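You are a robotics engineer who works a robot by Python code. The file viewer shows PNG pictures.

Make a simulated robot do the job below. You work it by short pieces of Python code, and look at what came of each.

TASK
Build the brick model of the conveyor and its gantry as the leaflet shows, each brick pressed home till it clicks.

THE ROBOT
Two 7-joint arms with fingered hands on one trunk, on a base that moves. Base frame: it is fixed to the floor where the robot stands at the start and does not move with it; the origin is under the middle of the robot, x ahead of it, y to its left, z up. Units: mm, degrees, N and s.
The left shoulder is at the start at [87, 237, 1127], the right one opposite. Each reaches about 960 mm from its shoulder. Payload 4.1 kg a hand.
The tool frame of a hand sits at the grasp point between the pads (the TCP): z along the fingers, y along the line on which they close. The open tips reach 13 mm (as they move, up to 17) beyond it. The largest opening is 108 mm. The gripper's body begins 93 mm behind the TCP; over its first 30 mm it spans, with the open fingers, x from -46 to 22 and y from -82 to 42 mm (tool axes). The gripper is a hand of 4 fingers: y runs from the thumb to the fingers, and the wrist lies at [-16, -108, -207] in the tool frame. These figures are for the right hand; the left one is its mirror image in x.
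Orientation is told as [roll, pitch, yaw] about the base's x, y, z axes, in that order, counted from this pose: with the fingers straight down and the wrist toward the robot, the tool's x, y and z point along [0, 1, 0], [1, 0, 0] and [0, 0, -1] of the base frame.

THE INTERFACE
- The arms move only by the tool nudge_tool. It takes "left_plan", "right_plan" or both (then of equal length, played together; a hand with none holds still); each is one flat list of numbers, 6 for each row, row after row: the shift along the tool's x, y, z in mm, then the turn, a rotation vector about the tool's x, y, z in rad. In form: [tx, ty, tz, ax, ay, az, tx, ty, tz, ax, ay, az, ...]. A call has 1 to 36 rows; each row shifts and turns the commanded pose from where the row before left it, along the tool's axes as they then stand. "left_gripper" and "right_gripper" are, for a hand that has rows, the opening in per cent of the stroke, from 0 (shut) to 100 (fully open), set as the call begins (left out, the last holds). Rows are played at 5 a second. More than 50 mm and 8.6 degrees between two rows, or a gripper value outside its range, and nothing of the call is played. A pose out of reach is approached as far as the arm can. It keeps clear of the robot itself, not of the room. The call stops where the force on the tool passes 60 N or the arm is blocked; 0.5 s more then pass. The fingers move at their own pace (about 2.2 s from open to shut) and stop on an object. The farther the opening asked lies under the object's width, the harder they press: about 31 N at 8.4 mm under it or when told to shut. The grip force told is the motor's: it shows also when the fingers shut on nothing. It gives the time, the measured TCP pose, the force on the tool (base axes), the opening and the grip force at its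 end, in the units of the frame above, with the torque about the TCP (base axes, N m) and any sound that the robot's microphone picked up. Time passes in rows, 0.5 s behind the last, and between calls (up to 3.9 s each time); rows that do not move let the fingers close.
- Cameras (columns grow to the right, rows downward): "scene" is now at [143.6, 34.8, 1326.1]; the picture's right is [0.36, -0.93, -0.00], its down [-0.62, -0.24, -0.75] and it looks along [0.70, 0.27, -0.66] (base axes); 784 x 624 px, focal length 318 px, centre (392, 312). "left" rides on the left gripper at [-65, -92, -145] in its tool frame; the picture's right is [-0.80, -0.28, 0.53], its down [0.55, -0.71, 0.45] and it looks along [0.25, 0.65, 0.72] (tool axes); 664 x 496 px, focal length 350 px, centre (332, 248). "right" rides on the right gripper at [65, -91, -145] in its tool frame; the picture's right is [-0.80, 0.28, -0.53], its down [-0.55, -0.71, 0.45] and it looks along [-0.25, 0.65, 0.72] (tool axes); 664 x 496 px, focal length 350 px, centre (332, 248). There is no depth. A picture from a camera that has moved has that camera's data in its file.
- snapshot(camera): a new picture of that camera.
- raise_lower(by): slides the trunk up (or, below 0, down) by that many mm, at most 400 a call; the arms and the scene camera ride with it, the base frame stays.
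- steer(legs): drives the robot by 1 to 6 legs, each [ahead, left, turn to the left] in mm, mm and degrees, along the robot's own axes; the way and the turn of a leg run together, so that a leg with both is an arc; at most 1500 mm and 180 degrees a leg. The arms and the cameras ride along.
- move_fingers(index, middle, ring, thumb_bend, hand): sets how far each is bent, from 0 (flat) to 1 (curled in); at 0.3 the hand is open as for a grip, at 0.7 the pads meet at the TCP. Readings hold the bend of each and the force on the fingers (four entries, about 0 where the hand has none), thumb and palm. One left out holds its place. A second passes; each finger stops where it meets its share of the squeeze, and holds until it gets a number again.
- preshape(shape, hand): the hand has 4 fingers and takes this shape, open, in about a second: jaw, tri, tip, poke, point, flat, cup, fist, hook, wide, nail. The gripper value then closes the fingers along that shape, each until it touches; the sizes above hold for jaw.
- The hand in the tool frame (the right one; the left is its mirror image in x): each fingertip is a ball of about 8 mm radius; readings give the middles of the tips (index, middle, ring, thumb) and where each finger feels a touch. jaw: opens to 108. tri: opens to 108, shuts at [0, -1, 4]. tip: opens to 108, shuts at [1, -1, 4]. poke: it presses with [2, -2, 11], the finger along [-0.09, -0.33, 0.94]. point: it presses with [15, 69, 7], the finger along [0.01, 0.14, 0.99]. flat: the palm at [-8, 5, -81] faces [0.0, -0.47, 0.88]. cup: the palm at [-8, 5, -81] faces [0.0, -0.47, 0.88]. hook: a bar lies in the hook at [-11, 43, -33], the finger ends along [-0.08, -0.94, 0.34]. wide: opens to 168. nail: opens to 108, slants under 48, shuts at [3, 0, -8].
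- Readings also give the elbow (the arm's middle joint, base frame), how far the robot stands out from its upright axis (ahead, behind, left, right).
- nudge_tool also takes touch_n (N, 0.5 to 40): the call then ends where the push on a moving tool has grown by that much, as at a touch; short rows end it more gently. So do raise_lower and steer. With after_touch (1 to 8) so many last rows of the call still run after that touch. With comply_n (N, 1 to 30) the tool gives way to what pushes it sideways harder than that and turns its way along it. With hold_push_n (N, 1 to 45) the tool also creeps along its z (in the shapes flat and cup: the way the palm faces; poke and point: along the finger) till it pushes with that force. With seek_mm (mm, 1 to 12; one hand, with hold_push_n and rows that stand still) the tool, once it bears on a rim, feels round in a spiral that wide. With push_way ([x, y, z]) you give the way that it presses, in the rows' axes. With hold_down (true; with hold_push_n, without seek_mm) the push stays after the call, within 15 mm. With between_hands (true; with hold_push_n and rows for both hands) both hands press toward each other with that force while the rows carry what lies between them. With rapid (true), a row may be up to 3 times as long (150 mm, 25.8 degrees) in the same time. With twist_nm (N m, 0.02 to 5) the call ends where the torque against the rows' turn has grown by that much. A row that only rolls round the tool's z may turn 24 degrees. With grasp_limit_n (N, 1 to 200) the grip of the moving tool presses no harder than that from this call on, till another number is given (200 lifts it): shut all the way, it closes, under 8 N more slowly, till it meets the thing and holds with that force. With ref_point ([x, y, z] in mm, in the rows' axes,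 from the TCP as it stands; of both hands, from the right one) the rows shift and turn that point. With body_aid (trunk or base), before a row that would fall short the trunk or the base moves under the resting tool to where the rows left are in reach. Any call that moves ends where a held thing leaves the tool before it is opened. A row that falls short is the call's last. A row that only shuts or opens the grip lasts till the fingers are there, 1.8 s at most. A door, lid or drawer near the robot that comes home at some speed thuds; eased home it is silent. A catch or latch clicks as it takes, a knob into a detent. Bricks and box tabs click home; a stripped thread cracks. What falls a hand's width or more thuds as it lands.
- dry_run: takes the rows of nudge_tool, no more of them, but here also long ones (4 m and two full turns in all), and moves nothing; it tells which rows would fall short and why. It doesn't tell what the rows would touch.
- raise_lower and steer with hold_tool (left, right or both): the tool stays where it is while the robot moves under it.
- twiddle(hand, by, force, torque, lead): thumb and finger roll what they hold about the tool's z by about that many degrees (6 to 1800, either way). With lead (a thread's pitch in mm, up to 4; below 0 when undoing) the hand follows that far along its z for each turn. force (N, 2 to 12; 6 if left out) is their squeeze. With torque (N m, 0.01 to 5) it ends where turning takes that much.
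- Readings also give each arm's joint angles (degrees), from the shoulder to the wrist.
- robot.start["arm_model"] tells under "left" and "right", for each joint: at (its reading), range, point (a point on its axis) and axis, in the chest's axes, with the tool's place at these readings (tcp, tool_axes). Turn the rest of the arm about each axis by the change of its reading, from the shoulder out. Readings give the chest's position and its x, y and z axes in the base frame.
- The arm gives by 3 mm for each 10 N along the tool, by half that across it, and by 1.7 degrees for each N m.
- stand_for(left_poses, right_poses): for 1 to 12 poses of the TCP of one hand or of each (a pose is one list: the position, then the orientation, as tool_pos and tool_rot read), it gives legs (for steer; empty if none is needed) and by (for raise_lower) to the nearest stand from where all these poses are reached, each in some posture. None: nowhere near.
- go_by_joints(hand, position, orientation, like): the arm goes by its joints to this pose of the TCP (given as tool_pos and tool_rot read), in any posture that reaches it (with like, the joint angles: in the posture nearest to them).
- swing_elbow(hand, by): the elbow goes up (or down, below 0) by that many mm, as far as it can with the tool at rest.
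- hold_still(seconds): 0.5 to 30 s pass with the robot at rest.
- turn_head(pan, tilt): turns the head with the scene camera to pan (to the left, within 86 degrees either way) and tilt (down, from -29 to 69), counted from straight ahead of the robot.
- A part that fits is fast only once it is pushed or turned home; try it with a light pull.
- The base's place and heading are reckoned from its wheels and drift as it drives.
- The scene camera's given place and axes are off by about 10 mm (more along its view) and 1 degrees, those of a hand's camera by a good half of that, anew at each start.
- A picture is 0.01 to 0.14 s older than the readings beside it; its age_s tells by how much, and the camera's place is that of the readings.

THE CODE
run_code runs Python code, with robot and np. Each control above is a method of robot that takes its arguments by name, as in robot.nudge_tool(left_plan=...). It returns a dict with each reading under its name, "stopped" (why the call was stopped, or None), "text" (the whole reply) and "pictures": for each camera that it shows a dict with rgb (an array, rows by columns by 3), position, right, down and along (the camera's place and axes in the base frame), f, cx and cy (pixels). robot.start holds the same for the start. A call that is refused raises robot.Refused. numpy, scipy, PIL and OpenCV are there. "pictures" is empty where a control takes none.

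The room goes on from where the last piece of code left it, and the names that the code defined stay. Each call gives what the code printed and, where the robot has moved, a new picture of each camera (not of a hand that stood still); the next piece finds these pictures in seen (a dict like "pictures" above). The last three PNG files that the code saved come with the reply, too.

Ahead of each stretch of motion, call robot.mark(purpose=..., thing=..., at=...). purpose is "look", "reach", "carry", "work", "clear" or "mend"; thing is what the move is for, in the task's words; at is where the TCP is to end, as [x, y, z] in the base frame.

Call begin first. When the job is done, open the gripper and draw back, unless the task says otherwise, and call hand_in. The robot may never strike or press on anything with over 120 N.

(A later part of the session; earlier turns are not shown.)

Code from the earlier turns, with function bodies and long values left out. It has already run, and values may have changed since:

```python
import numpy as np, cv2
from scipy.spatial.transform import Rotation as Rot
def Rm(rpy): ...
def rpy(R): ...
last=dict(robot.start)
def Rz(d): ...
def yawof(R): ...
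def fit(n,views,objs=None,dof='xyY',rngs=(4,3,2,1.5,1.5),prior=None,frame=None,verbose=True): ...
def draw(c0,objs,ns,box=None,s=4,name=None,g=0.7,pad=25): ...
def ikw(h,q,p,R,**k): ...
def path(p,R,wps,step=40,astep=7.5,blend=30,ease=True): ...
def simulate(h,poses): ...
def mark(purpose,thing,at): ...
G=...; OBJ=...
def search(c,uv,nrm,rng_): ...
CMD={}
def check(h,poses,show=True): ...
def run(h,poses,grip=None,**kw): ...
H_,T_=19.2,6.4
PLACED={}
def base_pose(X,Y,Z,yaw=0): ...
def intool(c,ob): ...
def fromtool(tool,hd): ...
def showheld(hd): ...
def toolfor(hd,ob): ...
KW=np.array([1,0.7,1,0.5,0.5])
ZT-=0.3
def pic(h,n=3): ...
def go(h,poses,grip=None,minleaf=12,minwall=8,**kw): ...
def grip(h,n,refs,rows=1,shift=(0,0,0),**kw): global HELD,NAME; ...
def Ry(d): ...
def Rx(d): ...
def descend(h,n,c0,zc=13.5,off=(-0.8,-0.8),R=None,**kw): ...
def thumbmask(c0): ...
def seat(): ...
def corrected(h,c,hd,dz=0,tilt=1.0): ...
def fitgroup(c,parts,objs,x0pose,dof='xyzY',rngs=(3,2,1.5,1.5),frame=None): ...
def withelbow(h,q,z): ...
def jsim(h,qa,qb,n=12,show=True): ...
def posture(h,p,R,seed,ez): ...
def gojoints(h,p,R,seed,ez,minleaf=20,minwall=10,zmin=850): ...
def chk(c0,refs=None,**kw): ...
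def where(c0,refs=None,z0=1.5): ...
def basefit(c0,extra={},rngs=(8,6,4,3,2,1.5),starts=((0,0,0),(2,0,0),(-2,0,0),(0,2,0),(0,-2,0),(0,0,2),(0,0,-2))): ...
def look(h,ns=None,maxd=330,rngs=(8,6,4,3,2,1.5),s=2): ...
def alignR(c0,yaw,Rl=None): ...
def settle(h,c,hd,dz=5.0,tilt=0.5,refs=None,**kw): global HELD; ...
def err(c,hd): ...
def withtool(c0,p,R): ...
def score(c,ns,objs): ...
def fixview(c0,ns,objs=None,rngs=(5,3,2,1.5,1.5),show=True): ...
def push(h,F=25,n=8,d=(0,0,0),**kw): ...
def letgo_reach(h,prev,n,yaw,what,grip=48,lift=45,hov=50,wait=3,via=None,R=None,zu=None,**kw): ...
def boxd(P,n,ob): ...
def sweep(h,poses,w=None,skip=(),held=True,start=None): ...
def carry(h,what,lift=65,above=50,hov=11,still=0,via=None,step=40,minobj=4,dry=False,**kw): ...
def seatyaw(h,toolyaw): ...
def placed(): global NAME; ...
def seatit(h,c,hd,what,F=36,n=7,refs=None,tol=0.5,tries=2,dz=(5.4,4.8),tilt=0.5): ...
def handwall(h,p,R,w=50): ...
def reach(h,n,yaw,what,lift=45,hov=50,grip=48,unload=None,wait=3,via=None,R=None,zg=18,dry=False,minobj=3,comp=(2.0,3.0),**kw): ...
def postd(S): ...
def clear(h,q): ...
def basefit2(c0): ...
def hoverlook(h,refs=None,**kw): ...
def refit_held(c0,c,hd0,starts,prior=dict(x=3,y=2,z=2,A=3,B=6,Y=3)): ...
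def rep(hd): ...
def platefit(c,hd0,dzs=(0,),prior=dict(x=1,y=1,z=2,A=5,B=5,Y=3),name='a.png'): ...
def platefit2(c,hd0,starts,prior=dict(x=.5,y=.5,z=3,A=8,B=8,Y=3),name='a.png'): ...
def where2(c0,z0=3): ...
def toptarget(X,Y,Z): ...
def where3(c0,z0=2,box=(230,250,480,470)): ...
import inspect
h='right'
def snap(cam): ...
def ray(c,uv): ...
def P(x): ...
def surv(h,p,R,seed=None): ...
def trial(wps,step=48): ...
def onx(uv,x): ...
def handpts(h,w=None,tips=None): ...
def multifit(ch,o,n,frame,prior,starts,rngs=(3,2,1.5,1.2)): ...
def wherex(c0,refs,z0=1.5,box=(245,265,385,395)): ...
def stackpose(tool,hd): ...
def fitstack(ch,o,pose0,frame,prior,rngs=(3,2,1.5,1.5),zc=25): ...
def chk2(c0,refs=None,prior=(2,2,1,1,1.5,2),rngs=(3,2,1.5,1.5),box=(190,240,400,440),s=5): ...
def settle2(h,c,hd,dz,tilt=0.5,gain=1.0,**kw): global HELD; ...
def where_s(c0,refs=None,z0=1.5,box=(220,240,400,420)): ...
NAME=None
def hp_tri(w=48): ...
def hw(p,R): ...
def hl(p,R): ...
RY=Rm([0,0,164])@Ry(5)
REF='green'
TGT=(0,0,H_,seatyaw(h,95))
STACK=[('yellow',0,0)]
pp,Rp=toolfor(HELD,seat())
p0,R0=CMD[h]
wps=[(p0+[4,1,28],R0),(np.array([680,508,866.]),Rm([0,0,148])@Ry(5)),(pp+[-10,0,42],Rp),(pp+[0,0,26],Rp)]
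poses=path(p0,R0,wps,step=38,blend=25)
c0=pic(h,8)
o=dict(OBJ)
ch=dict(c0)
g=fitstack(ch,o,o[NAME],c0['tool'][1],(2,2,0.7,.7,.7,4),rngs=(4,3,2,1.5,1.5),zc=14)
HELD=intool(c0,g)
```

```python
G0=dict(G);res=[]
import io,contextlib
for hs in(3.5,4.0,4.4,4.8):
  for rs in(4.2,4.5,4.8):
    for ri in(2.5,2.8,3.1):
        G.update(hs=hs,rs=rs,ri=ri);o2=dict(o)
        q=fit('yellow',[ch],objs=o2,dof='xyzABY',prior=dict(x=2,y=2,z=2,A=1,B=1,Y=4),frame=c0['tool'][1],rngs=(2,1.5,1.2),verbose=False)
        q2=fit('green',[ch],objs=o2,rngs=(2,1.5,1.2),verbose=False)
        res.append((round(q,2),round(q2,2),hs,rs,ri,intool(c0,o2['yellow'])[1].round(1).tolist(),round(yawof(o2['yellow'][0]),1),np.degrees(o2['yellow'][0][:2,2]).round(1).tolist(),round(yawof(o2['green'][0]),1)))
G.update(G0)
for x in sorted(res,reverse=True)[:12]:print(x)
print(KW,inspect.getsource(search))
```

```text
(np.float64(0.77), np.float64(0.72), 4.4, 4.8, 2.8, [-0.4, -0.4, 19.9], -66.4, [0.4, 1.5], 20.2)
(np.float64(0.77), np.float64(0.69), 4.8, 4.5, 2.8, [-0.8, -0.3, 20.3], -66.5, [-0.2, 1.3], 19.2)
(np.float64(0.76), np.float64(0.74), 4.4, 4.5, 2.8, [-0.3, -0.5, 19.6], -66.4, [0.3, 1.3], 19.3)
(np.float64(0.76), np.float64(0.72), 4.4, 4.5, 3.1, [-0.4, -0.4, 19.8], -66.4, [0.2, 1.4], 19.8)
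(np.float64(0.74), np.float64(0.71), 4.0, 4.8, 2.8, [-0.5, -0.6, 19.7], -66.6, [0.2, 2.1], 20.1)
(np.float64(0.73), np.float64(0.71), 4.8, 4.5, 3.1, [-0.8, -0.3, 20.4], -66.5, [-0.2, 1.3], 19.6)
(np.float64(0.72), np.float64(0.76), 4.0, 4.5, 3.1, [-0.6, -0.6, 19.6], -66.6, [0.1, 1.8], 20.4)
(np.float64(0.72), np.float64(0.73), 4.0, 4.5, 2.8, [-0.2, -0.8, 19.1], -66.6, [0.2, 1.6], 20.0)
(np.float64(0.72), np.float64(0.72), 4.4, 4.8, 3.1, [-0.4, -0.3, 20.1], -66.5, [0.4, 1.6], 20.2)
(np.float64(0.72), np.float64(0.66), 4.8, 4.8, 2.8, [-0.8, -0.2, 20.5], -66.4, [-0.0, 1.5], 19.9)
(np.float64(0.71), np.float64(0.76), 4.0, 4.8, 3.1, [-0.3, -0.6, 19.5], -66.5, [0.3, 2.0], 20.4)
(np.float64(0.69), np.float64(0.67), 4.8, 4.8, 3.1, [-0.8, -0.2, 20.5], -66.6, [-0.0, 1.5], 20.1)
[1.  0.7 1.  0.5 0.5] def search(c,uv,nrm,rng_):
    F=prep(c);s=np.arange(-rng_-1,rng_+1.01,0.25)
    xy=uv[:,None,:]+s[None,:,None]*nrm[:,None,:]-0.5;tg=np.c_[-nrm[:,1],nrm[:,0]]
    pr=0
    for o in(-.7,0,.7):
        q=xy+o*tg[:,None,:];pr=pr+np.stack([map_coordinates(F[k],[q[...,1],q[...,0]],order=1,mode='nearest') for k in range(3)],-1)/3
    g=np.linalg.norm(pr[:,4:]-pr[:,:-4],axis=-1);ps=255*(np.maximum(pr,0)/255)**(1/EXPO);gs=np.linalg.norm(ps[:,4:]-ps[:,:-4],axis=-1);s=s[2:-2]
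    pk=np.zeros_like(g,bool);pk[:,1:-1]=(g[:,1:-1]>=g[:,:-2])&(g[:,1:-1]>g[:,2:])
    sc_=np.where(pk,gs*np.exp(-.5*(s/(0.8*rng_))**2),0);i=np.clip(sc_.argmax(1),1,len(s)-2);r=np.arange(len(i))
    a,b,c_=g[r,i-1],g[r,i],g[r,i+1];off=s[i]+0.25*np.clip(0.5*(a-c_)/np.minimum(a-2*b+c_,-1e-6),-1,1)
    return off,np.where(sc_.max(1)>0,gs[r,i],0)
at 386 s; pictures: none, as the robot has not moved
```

```python
G.update(hs=4.4,rs=4.6,ri=2.9)
g=fitstack(ch,o,o[NAME],c0['tool'][1],(2,2,2,1,1,4),rngs=(2,1.5,1.2,1.2),zc=14);HELD=intool(c0,g);showheld(HELD)
fit('green',[ch],objs=o,rngs=(2,1.5,1.2));Rg_,tg_=o['green'];OBJ['green']=(Rz(20.4),tg_);print(err(c0,HELD))
p,R=corrected(h,c0,HELD,6.3,tilt=0.7)
mark('work','yellow round brick',p)
go(h,path(*CMD[h],[(p,R)],step=12),minleaf=30)
c0=pic(h,8);print('tool',c0['tool'][0],'meas',c0['meas'][0],'cmd',c0['cmd'][0],last['right_finger forces'],last['right_fingertips'])
def chk3(c0,prior=(1,1,0.7,.4,.4,2),box=(240,265,390,395),lower=None):
    """held stack against a loose round: the camera is taken as read, the lower piece is refitted"""
    o=dict(OBJ);o.update(stackpose(c0['tool'],HELD));ch=dict(c0);ch['mask']=thumbmask(c0)
    g=fitstack(ch,o,fromtool(c0['tool'],HELD),c0['tool'][1],prior,(3,2,1.5,1.2),zc=STACK[-1][1]+14);hd=intool(c0,g);showheld(hd)
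    parts=lower or [(REF,0,0)];o2=dict(o)
    x=fitgroup(ch,parts,o2,OBJ[REF],dof='xyz',rngs=(4,3,2,1.5,1.2),frame=np.eye(3));print('lower, z free',x[0].round(2).tolist())
    x=fitgroup(ch,parts,o,OBJ[REF],dof='xy',rngs=(4,3,2,1.5,1.2),frame=np.eye(3));print('lower',x[0].round(2).tolist())
    for n,_,_ in parts:OBJ[n]=o[n]
    Rt,tt=seat();Rb=OBJ[REF][0];print('piece - seat:',(Rb.T@(g[1]-tt)).round(2).tolist(),'turn',(Rb.T@np.degrees(Rot.from_matrix(g[0]@Rt.T).as_rotvec())).round(2).tolist())
    draw(ch,o,[x[0] for x in STACK+parts],box=box,s=8,name='a.png',g=0.6);return c0,hd
c,hd=chk3(c0)
```

```text
stack moved [0.79, -0.22, -1.0, -0.29, 0.87, -1.17] inl 0.83 125
held at [0.09, -0.48, 19.5] turn z,y,x [-108.91, -4.34, 1.18]
green moved {'x': 0.01, 'y': -0.07, 'Y': 1.84} at [780.64, 483.72, 801.77] yaw 19.6 inl 0.74 n 82
(array([-0.9,  3.1, 23.2]), np.float64(3.505268327380225))
rows 3 ik True leaf 79 (row 2, part 4) wall 122 end elbow [ 694.   87. 1168.] q [ 71.   2. -95.  58. -65.  36. 128.] | short: None
t 387.1 stop: None | right pos [784.8, 484.3, 847.9] rot [4.3, -1.0, 91.5] F [0.2, 0.5, 0.6] T [0.01, -0.01, -0.03] w 21.0 gf 22.1
   extra: {'right_touch': [[8.7, 13.4, 3.7], [-6.4, 12.0, 4.5], None, [0.4, -16.9, 2.4]]}
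   real clear [ 82.   4. 128.] elbow [695.0, 83.9, 1171.6] q [71.2, 2.6, -95.3, 58.9, -65.3, 35.9, 129.2]
tool [784.2 482.8 847.3] meas [784.8 484.3 847.9] cmd [782.8 483.8 848. ] [13.6, 8.6, 0.1, 0.0, 18.9, 0.0] [[10.8, 17.7, 4.8], [-10.4, 16.0, 2.8], [-27.0, -4.2, -70.7], [-0.7, -22.1, 3.2]]
stack moved [-0.23, -0.04, -0.08, -1.51, -0.02, 0.63] inl 0.89 124
held at [-0.15, -0.17, 19.42] turn z,y,x [-108.28, -4.36, -0.28]
lower, z free [1.96, -0.83, -1.01]
lower [1.77, -1.27]
piece - seat: [0.59, 0.22, 6.91] turn [1.07, -0.52, -0.84]
at 387 s; pictures: scene, right, a.png
```

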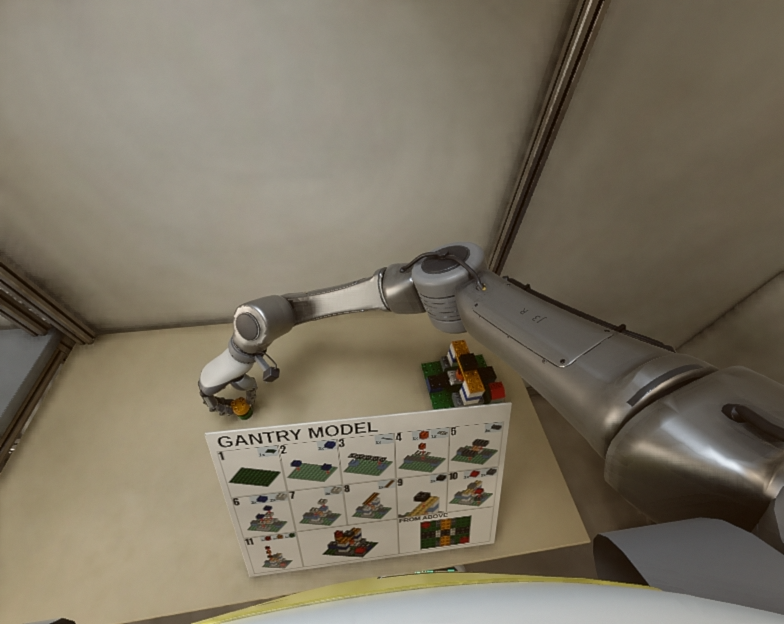

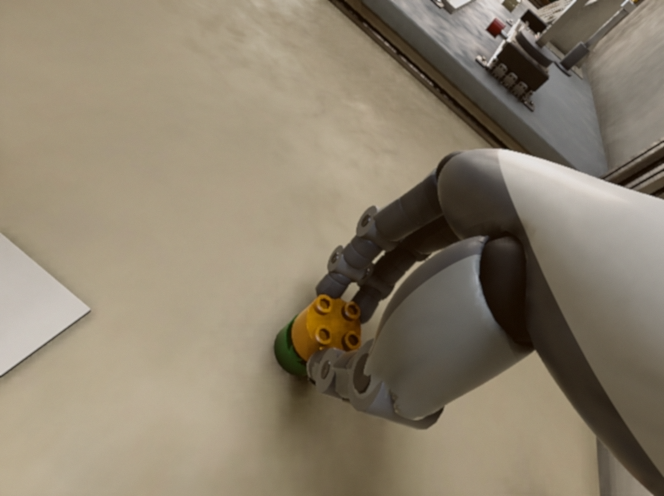

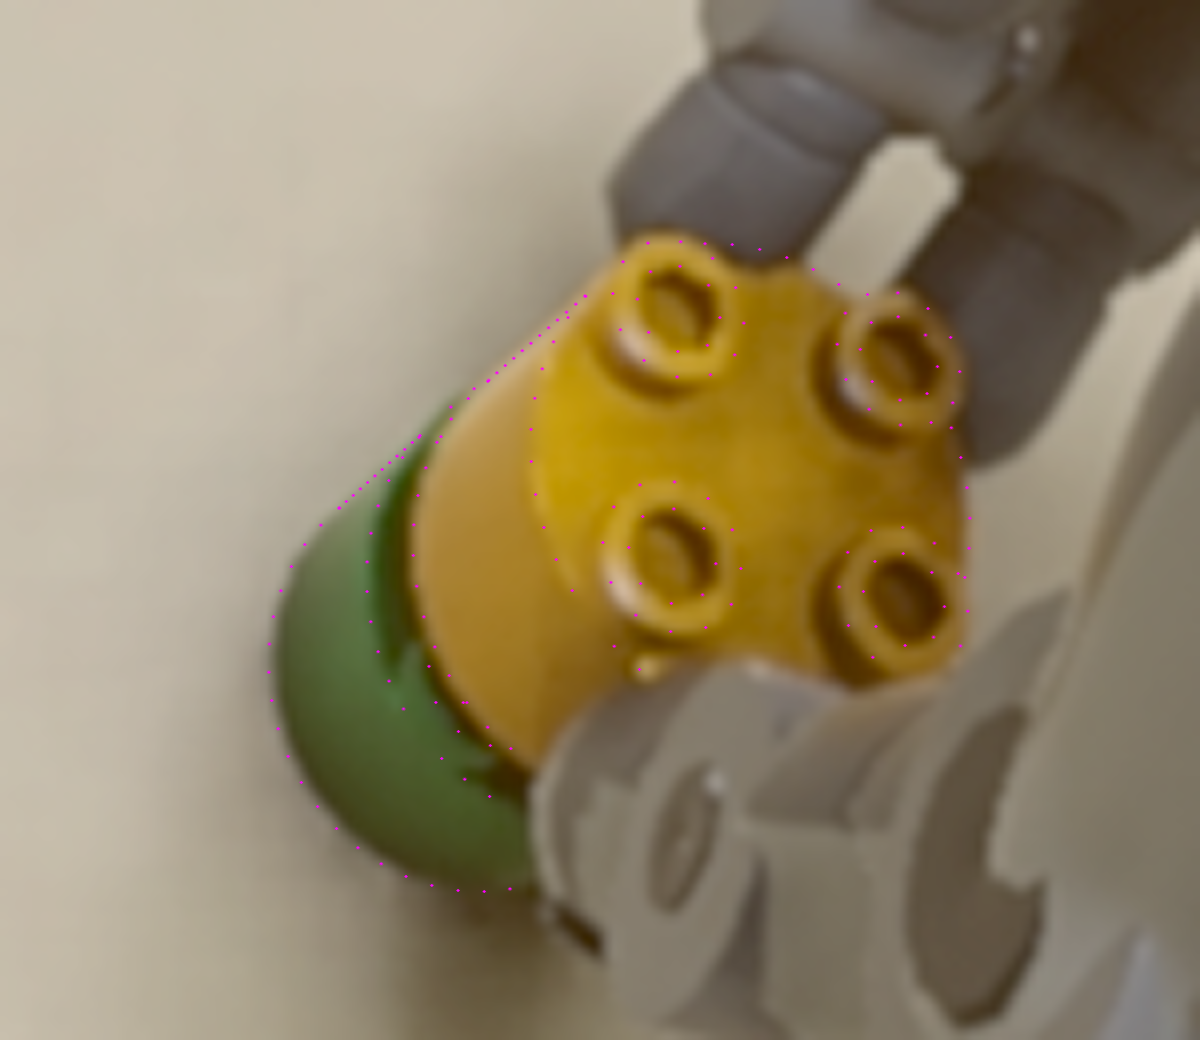

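```python
HELD=hd;p,R=corrected(h,c,hd,0.8,tilt=0.5);p0,R0=CMD[h]
r=run(h,[(np.r_[p[:2],p0[2]-2],R),(p,R)])
c,hd=chk3(pic(h,8));print(r['right_finger forces'],r['right_fingertips'])
```

```text
t 388.0 stop: None | right pos [783.1, 484.4, 843.6] rot [4.6, -0.3, 92.0] F [0.1, -1.1, 3.4] T [-0.01, 0.0, -0.01] w 20.9 gf 22.7
   extra: {'right_touch': [[7.0, 12.8, 4.7], [-7.1, 12.4, 5.4], None, [-0.3, -16.1, 3.2]]}
stack moved [-0.06, 0.09, -0.03, 0.05, 0.03, 0.14] inl 0.87 123
held at [-0.2, -0.09, 19.39] turn z,y,x [-108.14, -4.33, -0.21]
lower, z free [-1.6, -1.86, 6.05]
lower [-0.41, 1.01]
piece - seat: [-0.7, -0.49, 2.07] turn [0.64, -0.04, -0.41]
[13.3, 8.4, 0.0, 0.0, 19.3, 0.0] [[10.8, 17.7, 4.8], [-10.4, 16.0, 2.8], [-27.0, -4.2, -70.7], [-0.7, -22.1, 3.2]]
at 388 s; pictures: scene, right, a.png
```

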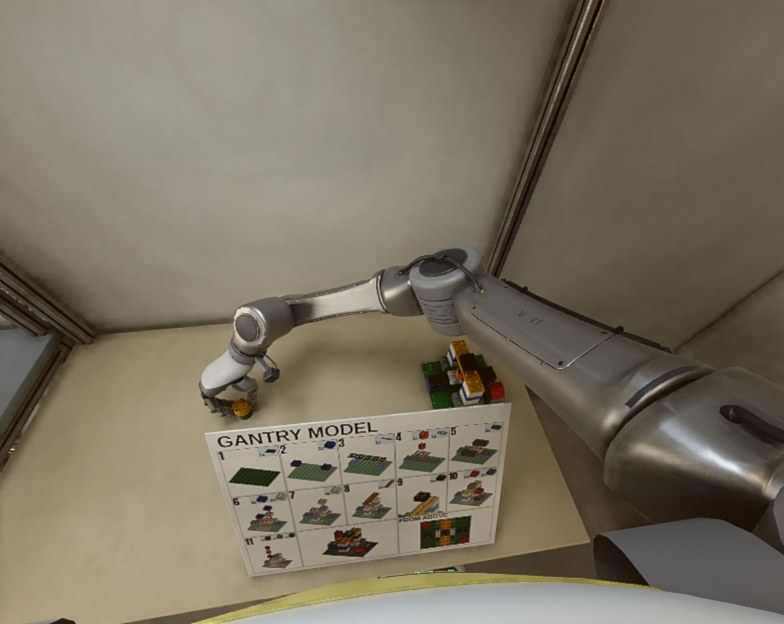

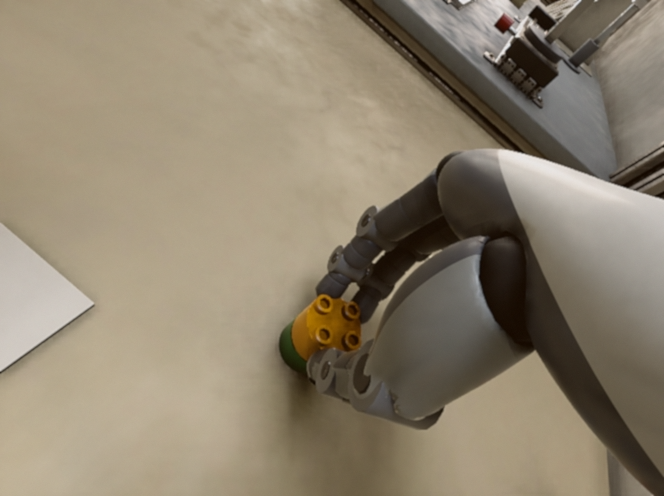

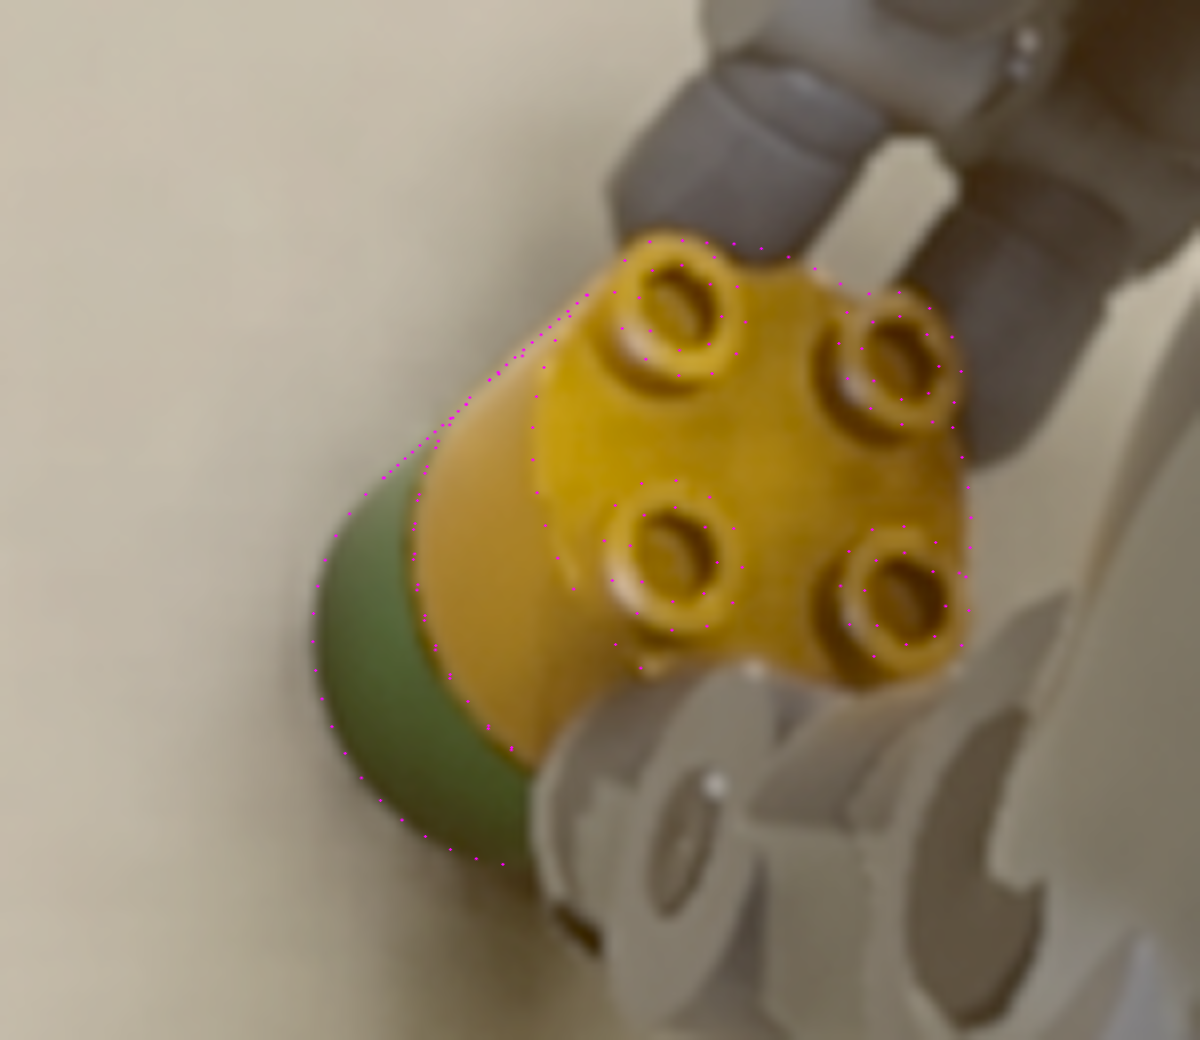

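```python
HELD=hd;p0,R0=CMD[h];last.pop('heard',None)
r=run(h,[(p0+[0,0,-z],R0) for z in(5,11,17,17)])
print(r['right_finger forces'],r['right_fingertips'])
c,hd=chk3(pic(h,8),prior=(2,2,4,.5,.5,2))
```

```text
t 389.3 stop: None | right pos [782.4, 486.7, 835.8] rot [4.5, -0.7, 91.9] F [1.0, -5.2, 27.2] T [-0.06, 0.01, 0.0] w 21.6 gf 30.9
   extra: {'right_touch': [[8.6, 11.6, 4.0], [-4.7, 11.0, 8.1], None, [0.0, -18.0, 3.8]], 'heard': 'click'}
[19.5, 18.2, 0.1, 0.0, 34.0, 0.0] [[10.0, 15.8, 4.0], [-8.7, 15.3, 2.4], [-27.0, -4.2, -70.7], [-1.1, -22.8, 1.5]]
stack moved [0.86, -1.87, -2.49, -0.01, -0.06, -0.87] inl 0.85 123
held at [0.65, -1.95, 16.9] turn z,y,x [-109.02, -4.38, -0.29]
lower, z free [-1.97, -1.51, 0.57]
lower [-1.86, -1.25]
piece - seat: [0.35, 0.81, -1.33] turn [0.94, -0.17, 0.48]
at 389 s; pictures: scene, right, a.png
```

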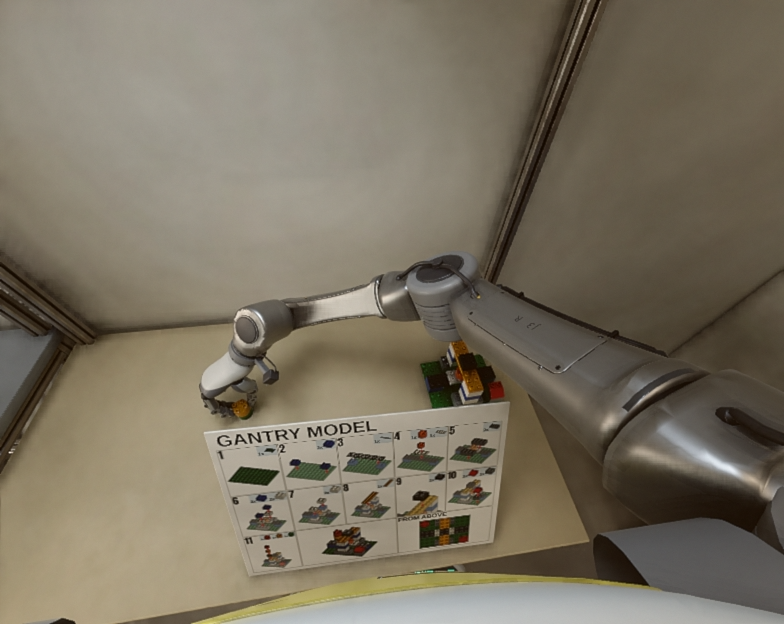

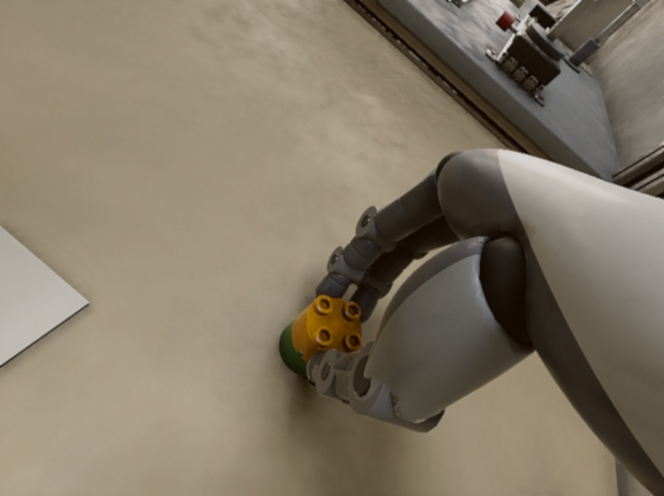

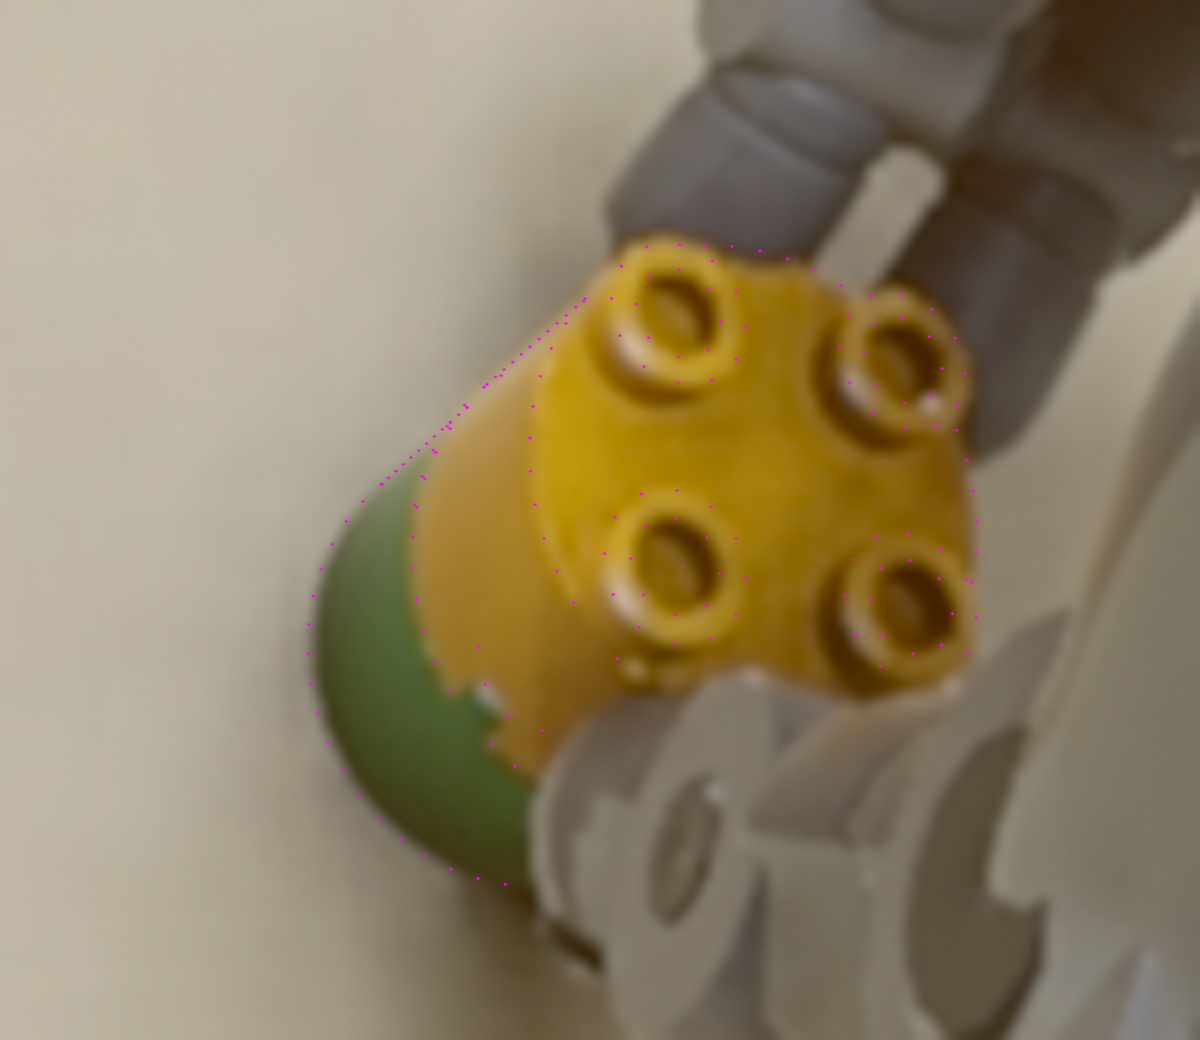

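```python
yg=yawof(fromtool(c['tool'],hd)[0])+90;OBJ['green']=(Rz(yg),np.r_[OBJ['green'][1][:2]+[0.7,0.9],ZT]);OBJ['yellow']=(Rz(yg),OBJ['green'][1]+[0,0,H_]);NAME=None;print(OBJ['green'][1],yg)
p0,R0=CMD[h];q0=np.r_[p0[:2]+[0,0.3],839.5];pr=OBJ['red'][1]+[0,0,17];print(p0,last['right_joint angles'])
P_,r_=hp_tri(48)
for yaw,ln,tl in[(45,-12,0),(45,-16,0),(55,-16,0),(40,-12,0),(35,-10,0)]:
    RR=Rm([0,0,yaw])@Ry(ln)@Rx(tl)
    wps=[(q0+[0,0,32],R0),(pr+[-25,3,48],RR),(pr+[-5,0,32],RR),(pr,RR)]
    poses=path(q0,R0,wps,step=38,blend=22);o=simulate(h,poses)
    print(yaw,ln,'hw %.0f'%hw(pr,RR),[x[0] for x in o].count(False),end=' ');check(h,poses)
```

```text
[780.8 483.1 801.8] 20.877440165027792
[782.3 483.6 824.9] [69.8, 0.9, -95.2, 55.7, -64.6, 36.9, 126.6]
45 -12 hw 27 2 rows 11 ik False leaf 84 (row 0, part 4) wall 35 end elbow [ 674.  209. 1198.] q [  83.  -17. -145.   22.  -35.   16.  168.] | short: None
45 -16 hw 31 4 rows 11 ik False leaf 52 (row 10, part 5) wall 29 end elbow [ 654.  223. 1167.] q [  77.  -21. -141.   11.  -44.   22.  167.] | short: None
55 -16 hw 36 0 rows 10 ik True leaf 84 (row 0, part 4) wall 41 end elbow [ 677.  196. 1193.] q [  81.  -15. -135.   24.  -41.   15.  153.] | short: None
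40 -12 hw 25 4 rows 11 ik False leaf 43 (row 10, part 5) wall 24 end elbow [ 650.  223. 1160.] q [  76.  -22. -150.    8.  -32.   24.  169.] | short: None
35 -10 hw 20 5 rows 12 ik False leaf 45 (row 11, part 5) wall 16 end elbow [ 653.  214. 1158.] q [  76.  -20. -152.    8.  -24.   24.  167.] | short: None
at 389 s; pictures: scene
```

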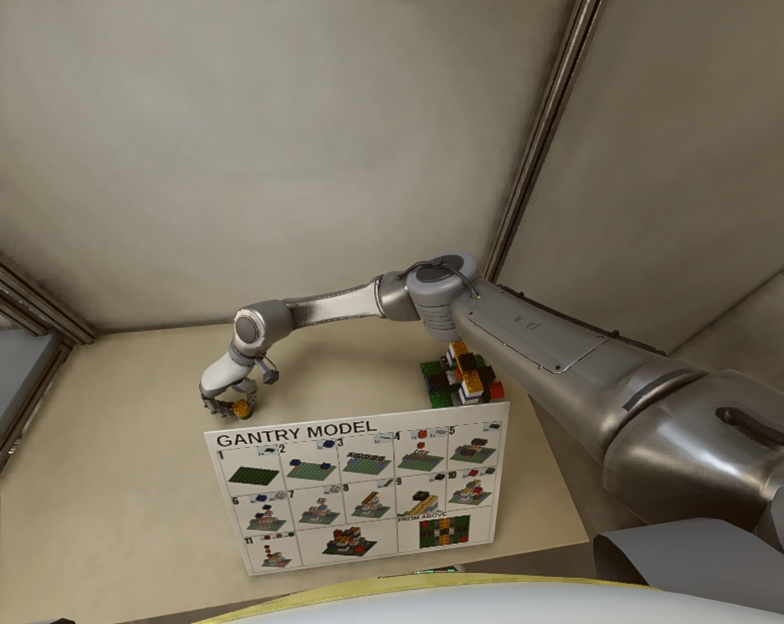

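```python
ps_=base_pose(48,64,2*H_+16)[1]
for yaw,ln,tl in[(55,-14,0),(55,-14,-4),(60,-16,0),(58,-15,-3),(58,-12,-5),(52,-12,-4)]:
    RLr=Ry(ln)@Rx(tl);RR=Rm([0,0,yaw])@RLr
    wps=[(q0+[0,0,32],R0),(pr+[-25,3,48],RR),(pr+[-5,0,32],RR),(pr,RR)]
    poses=path(q0,R0,wps,step=38,blend=22);o=simulate(h,poses)
    print(yaw,ln,tl,'hw %.0f'%hw(pr,RR),[x[0] for x in o].count(False),end=' ');check(h,poses)
    for ys in(yaw+21.7+90,yaw+21.7):
        Rs_=Rm([0,0,ys])@RLr;W=P_@Rs_.T+ps_;d=min(((boxd(W,n,OBJ[n])-r_).min(),n) for n in PLACED)
        q,ok=ikw(h,[75,45,-108,85,-30,40,65],ps_,Rs_,it=150);print('      seat yaw %.0f hand'%ys,np.round(d[0]),d[1],ok,np.round(clear(h,q)[:3]),q.round())
```

```text
55 -14 0 hw 33 0 rows 9 ik True leaf 81 (row 8, part 5) wall 40 end elbow [ 675.  192. 1184.] q [  79.  -14. -131.   22.  -41.   17.  149.] | short: None
      seat yaw 167 hand 10.0 kplate True [140.  21.  36.] [  74.   44. -111.   74.  -46.   71.   21.]
      seat yaw 77 hand -5.0 yplate True [ 96.  19. 164.] [  71.   61. -118.  105.  -37.    1.   82.]
55 -14 -4 hw 36 0 rows 9 ik True leaf 85 (row 0, part 4) wall 41 end elbow [ 683.  174. 1188.] q [  79.  -11. -127.   28.  -44.   11.  149.] | short: None
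      seat yaw 167 hand 13.0 kplate True [144.  21.  29.] [  73.   42. -111.   69.  -44.   76.   19.]
      seat yaw 77 hand -9.0 yplate True [104.  19. 166.] [  63.   63. -109.  104.  -34.    5.   75.]
60 -16 0 hw 38 0 rows 9 ik True leaf 70 (row 8, part 5) wall 43 end elbow [ 672.  184. 1171.] q [  75.  -13. -113.   21.  -59.   20.  144.] | short: None
      seat yaw 172 hand 8.0 black True [142.  21.  34.] [  74.   43. -110.   73.  -47.   73.   16.]
      seat yaw 82 hand -5.0 yplate True [104.  19. 161.] [  69.   61. -115.  104.  -38.    4.   77.]
58 -15 -3 hw 38 0 rows 9 ik True leaf 80 (row 8, part 4) wall 43 end elbow [ 680.  173. 1179.] q [  77.  -11. -120.   26.  -50.   14.  145.] | short: None
      seat yaw 170 hand 11.0 black True [144.  21.  30.] [  73.   42. -111.   70.  -45.   76.   17.]
      seat yaw 80 hand -8.0 yplate True [108.  19. 163.] [  64.   63. -110.  104.  -35.    6.   74.]
58 -12 -5 hw 35 0 rows 9 ik True leaf 59 (row 8, part 4) wall 41 end elbow [ 672.  160. 1154.] q [ 70.  -9. -98.  23. -69.  19. 140.] | short: None
      seat yaw 170 hand 13.0 kplate True [145.  21.  30.] [  74.   39. -112.   67.  -45.   79.   18.]
      seat yaw 80 hand -10.0 yplate True [115.  19. 151.] [  62.   63. -107.  102.  -32.   11.   72.]
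52 -12 -4 hw 32 0 rows 10 ik True leaf 84 (row 0, part 4) wall 39 end elbow [ 683.  178. 1191.] q [  80.  -12. -131.   28.  -39.   11.  152.] | short: None
      seat yaw 164 hand 13.0 kplate True [143.  21.  30.] [  74.   42. -111.   70.  -43.   75.   22.]
      seat yaw 74 hand -8.0 yplate True [100.  19. 165.] [  64.   63. -111.  104.  -33.    4.   78.]
at 389 s; pictures: scene
```

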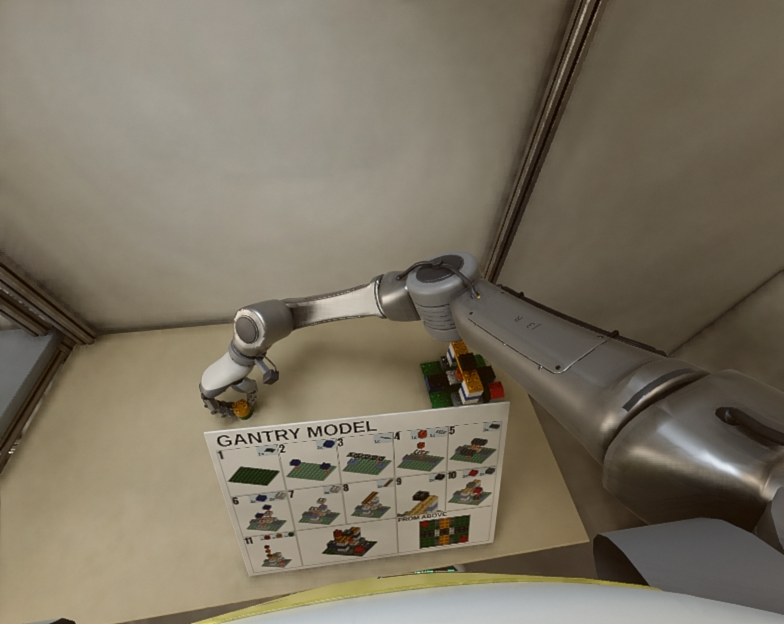

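```python
RLr=Ry(-13)@Rx(-3);RR=Rm([0,0,52])@RLr
wps=[(q0+[0,0,34],R0),(pr+[-40,4,52],RR),(pr+[-4,0,34],RR)]
poses=[(q0,R0)]*3+path(q0,R0,wps,step=36,blend=22)
sweep(h,poses,w=47,start=(q0,R0));print([round(hw(p,R)) for p,R in poses])
mark('reach','red round brick',pr)
go(h,poses,grip=44,minleaf=30,minwall=20)
c0=look(h,['red'],rngs=(6,4,3,2,1.5),s=2);print('tool',c0['tool'][0],'meas',c0['meas'][0],'cmd',c0['cmd'][0],last['chest position'])
draw(c0,OBJ,['red'],box=(220,280,340,400),s=9,name='a.png',g=0.6)
```

```text
sweep: 6 yellow | 6 yellow | 6 yellow | 6 yellow | 11 yellow | 22 yellow | 37 yellow | 61 yellow | 56 red | 40 red | 27 red | 20 red
[208, 208, 208, 208, 198, 181, 157, 131, 106, 82, 53, 37]
rows 12 ik True leaf 73 (row 0, part 4) wall 43 end elbow [ 698.  185. 1251.] q [  91.  -11. -140.   39.  -33.    7.  160.] | short: None
t 393.1 stop: None | right pos [979.1, 455.9, 851.8] rot [-13.0, -2.8, 52.9] F [0.0, 0.1, 0.1] T [-0.01, 0.0, -0.01] w 47.8 gf 0.0
   real clear [147.   4.  44.] elbow [700.0, 180.4, 1257.6] q [90.9, -10.1, -137.5, 39.8, -41.0, 6.7, 165.5]
red moved {'x': -1.62, 'y': 0.25, 'Y': 0.82} at [980.22, 458.11, 801.77] yaw -28.9 inl 0.69 n 147
tool [978.2 456.3 852.1] meas [979.1 455.9 851.8] cmd [977.8 457.9 852.8] [302.4, 315.2, 1310.4]
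at 393 s; pictures: scene, right, b.png, a.png
```

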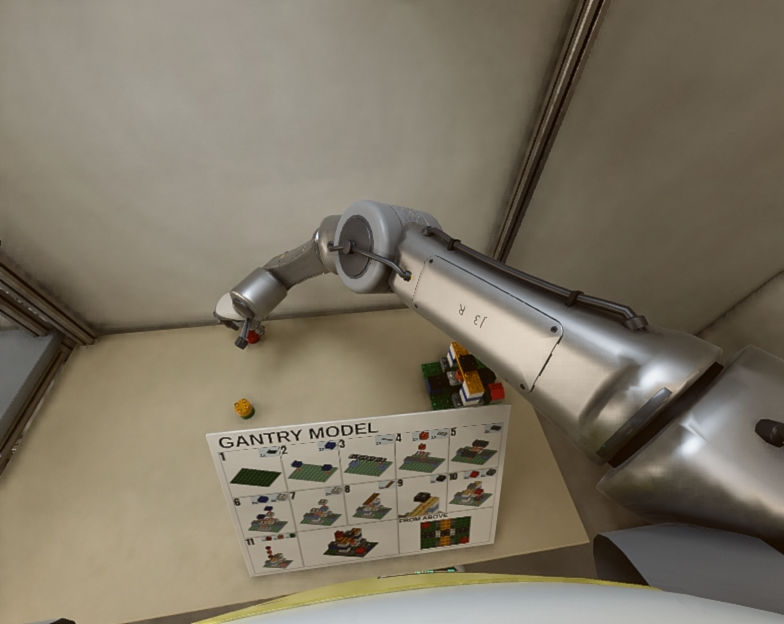

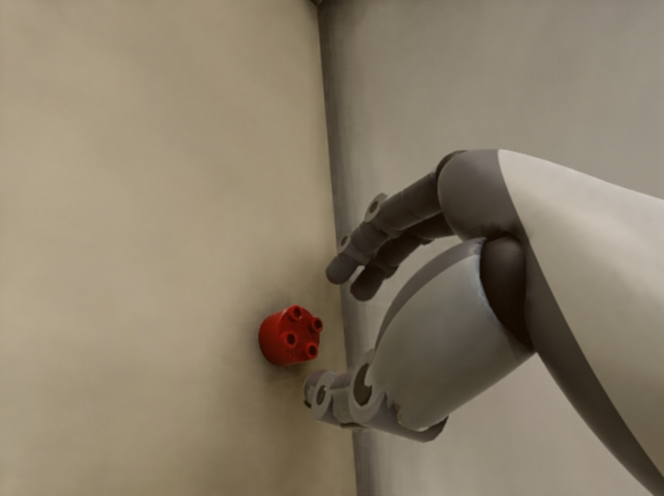

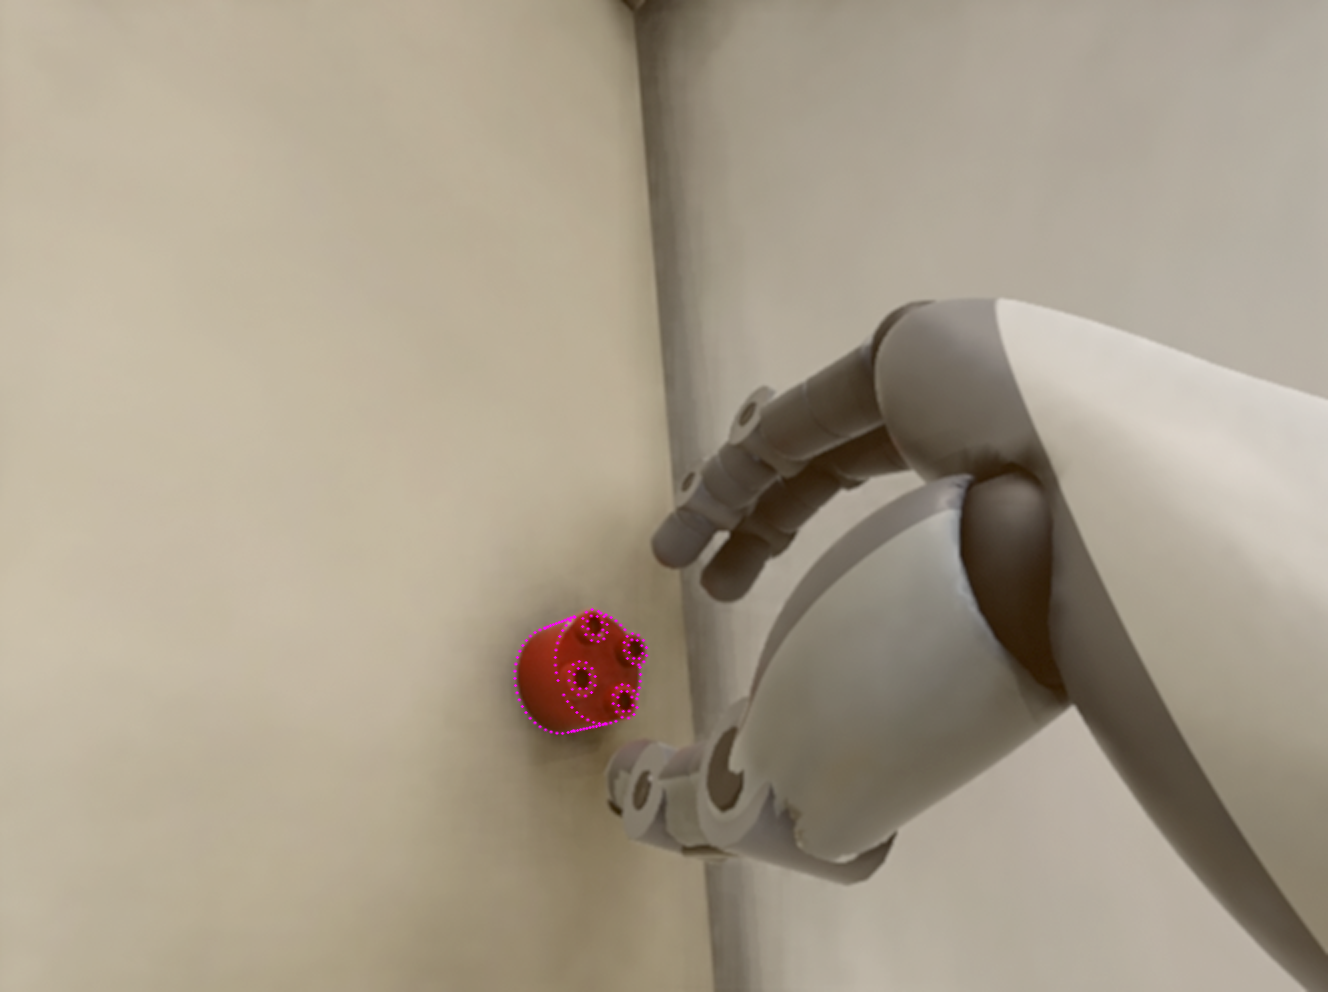

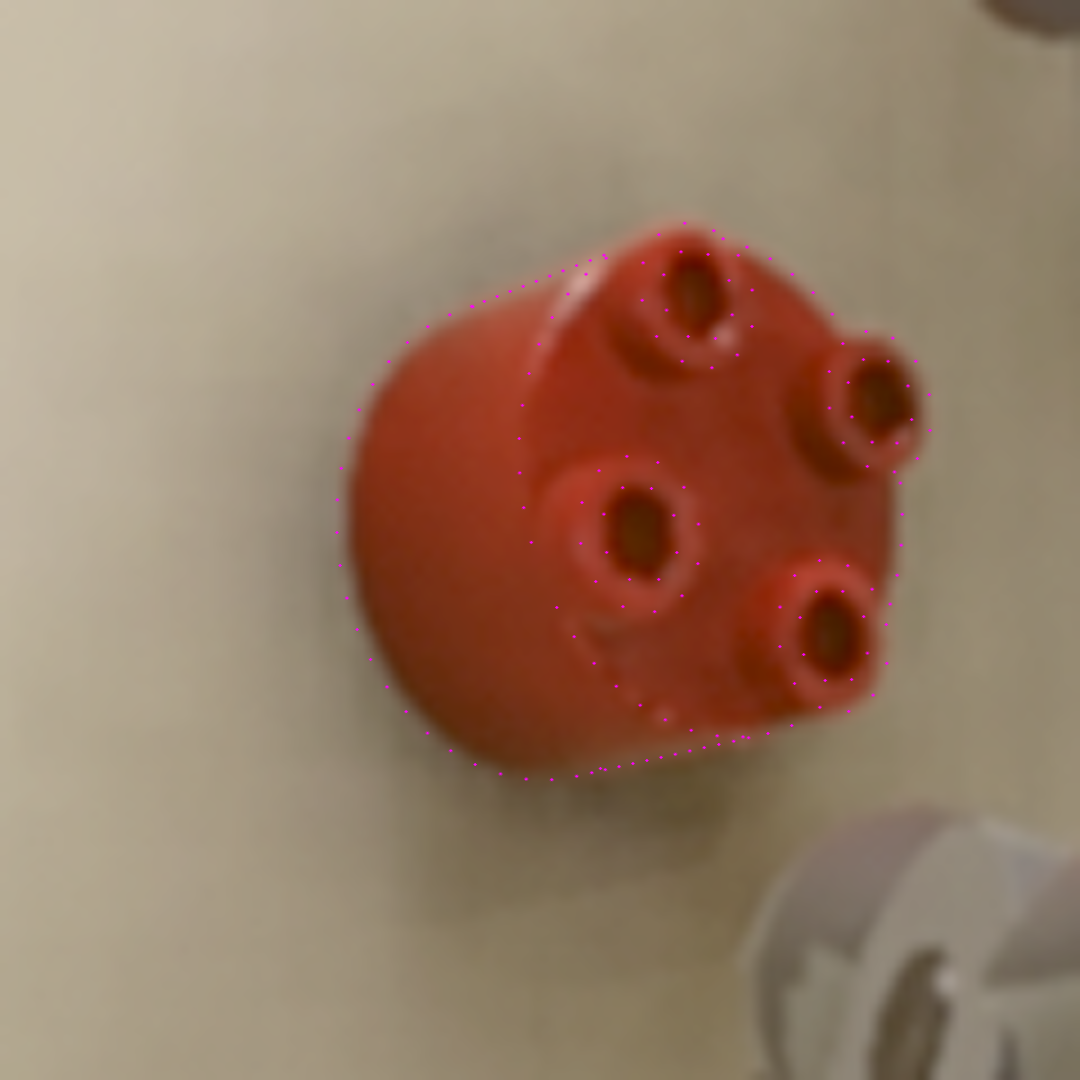

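```python
descend(h,'red',c0,zc=12.8,off=(-0.5,-2.0),R=CMD[h][1],minleaf=30,minwall=20)
c=grip(h,'red',None,rows=3)
print(last['right_finger forces'],last['right_fingertips'],last['right_touch'])
```

```text
rows 4 ik True leaf 98 (row 3, part 4) wall 42 end elbow [ 686.  188. 1200.] q [  82.  -13. -134.   28.  -40.   10.  157.] | short: None
t 395.1 stop: None | right pos [980.9, 462.7, 817.6] rot [-12.9, -2.7, 52.8] F [-0.5, -0.3, -0.2] T [-0.02, 0.03, -0.03] w 47.8 gf 0.0
   real clear [98.  4. 43.] elbow [685.0, 185.6, 1204.9] q [81.2, -12.5, -130.7, 28.1, -47.2, 11.5, 159.6]
t 396.9 stop: None | right pos [980.9, 462.8, 817.5] rot [-12.8, -2.8, 52.8] F [-0.1, -0.4, 0.7] T [-0.02, -0.02, -0.01] w 20.4 gf 30.6
   extra: {'left_mean force': [-0.02, -0.05, -0.29], 'right_mean force': [-0.03, 0.19, 0.26], 'right_touch': [[9.4, 12.9, 5.9], [-7.8, 15.6, 4.3], None, [-1.0, -15.0, 2.7]]}
red moved {'x': 2.76, 'y': 1.29, 'Y': 11.62} at [982.97, 459.4, 801.77] yaw -17.3 inl 0.27 n 38
held at [-0.32, -2.25, 16.88] turn z,y,x [159.45, 12.83, 2.94]
[13.0, 19.4, 0.0, 0.0, 28.5, 0.1] [[10.1, 15.1, 3.7], [-10.2, 19.7, 3.8], [-27.4, -7.7, -66.3], [-1.2, -19.2, 2.1]] [[9.4, 12.9, 5.9], [-7.8, 15.6, 4.3], None, [-1.0, -15.0, 2.7]]
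at 397 s; pictures: scene, right, b.png
```

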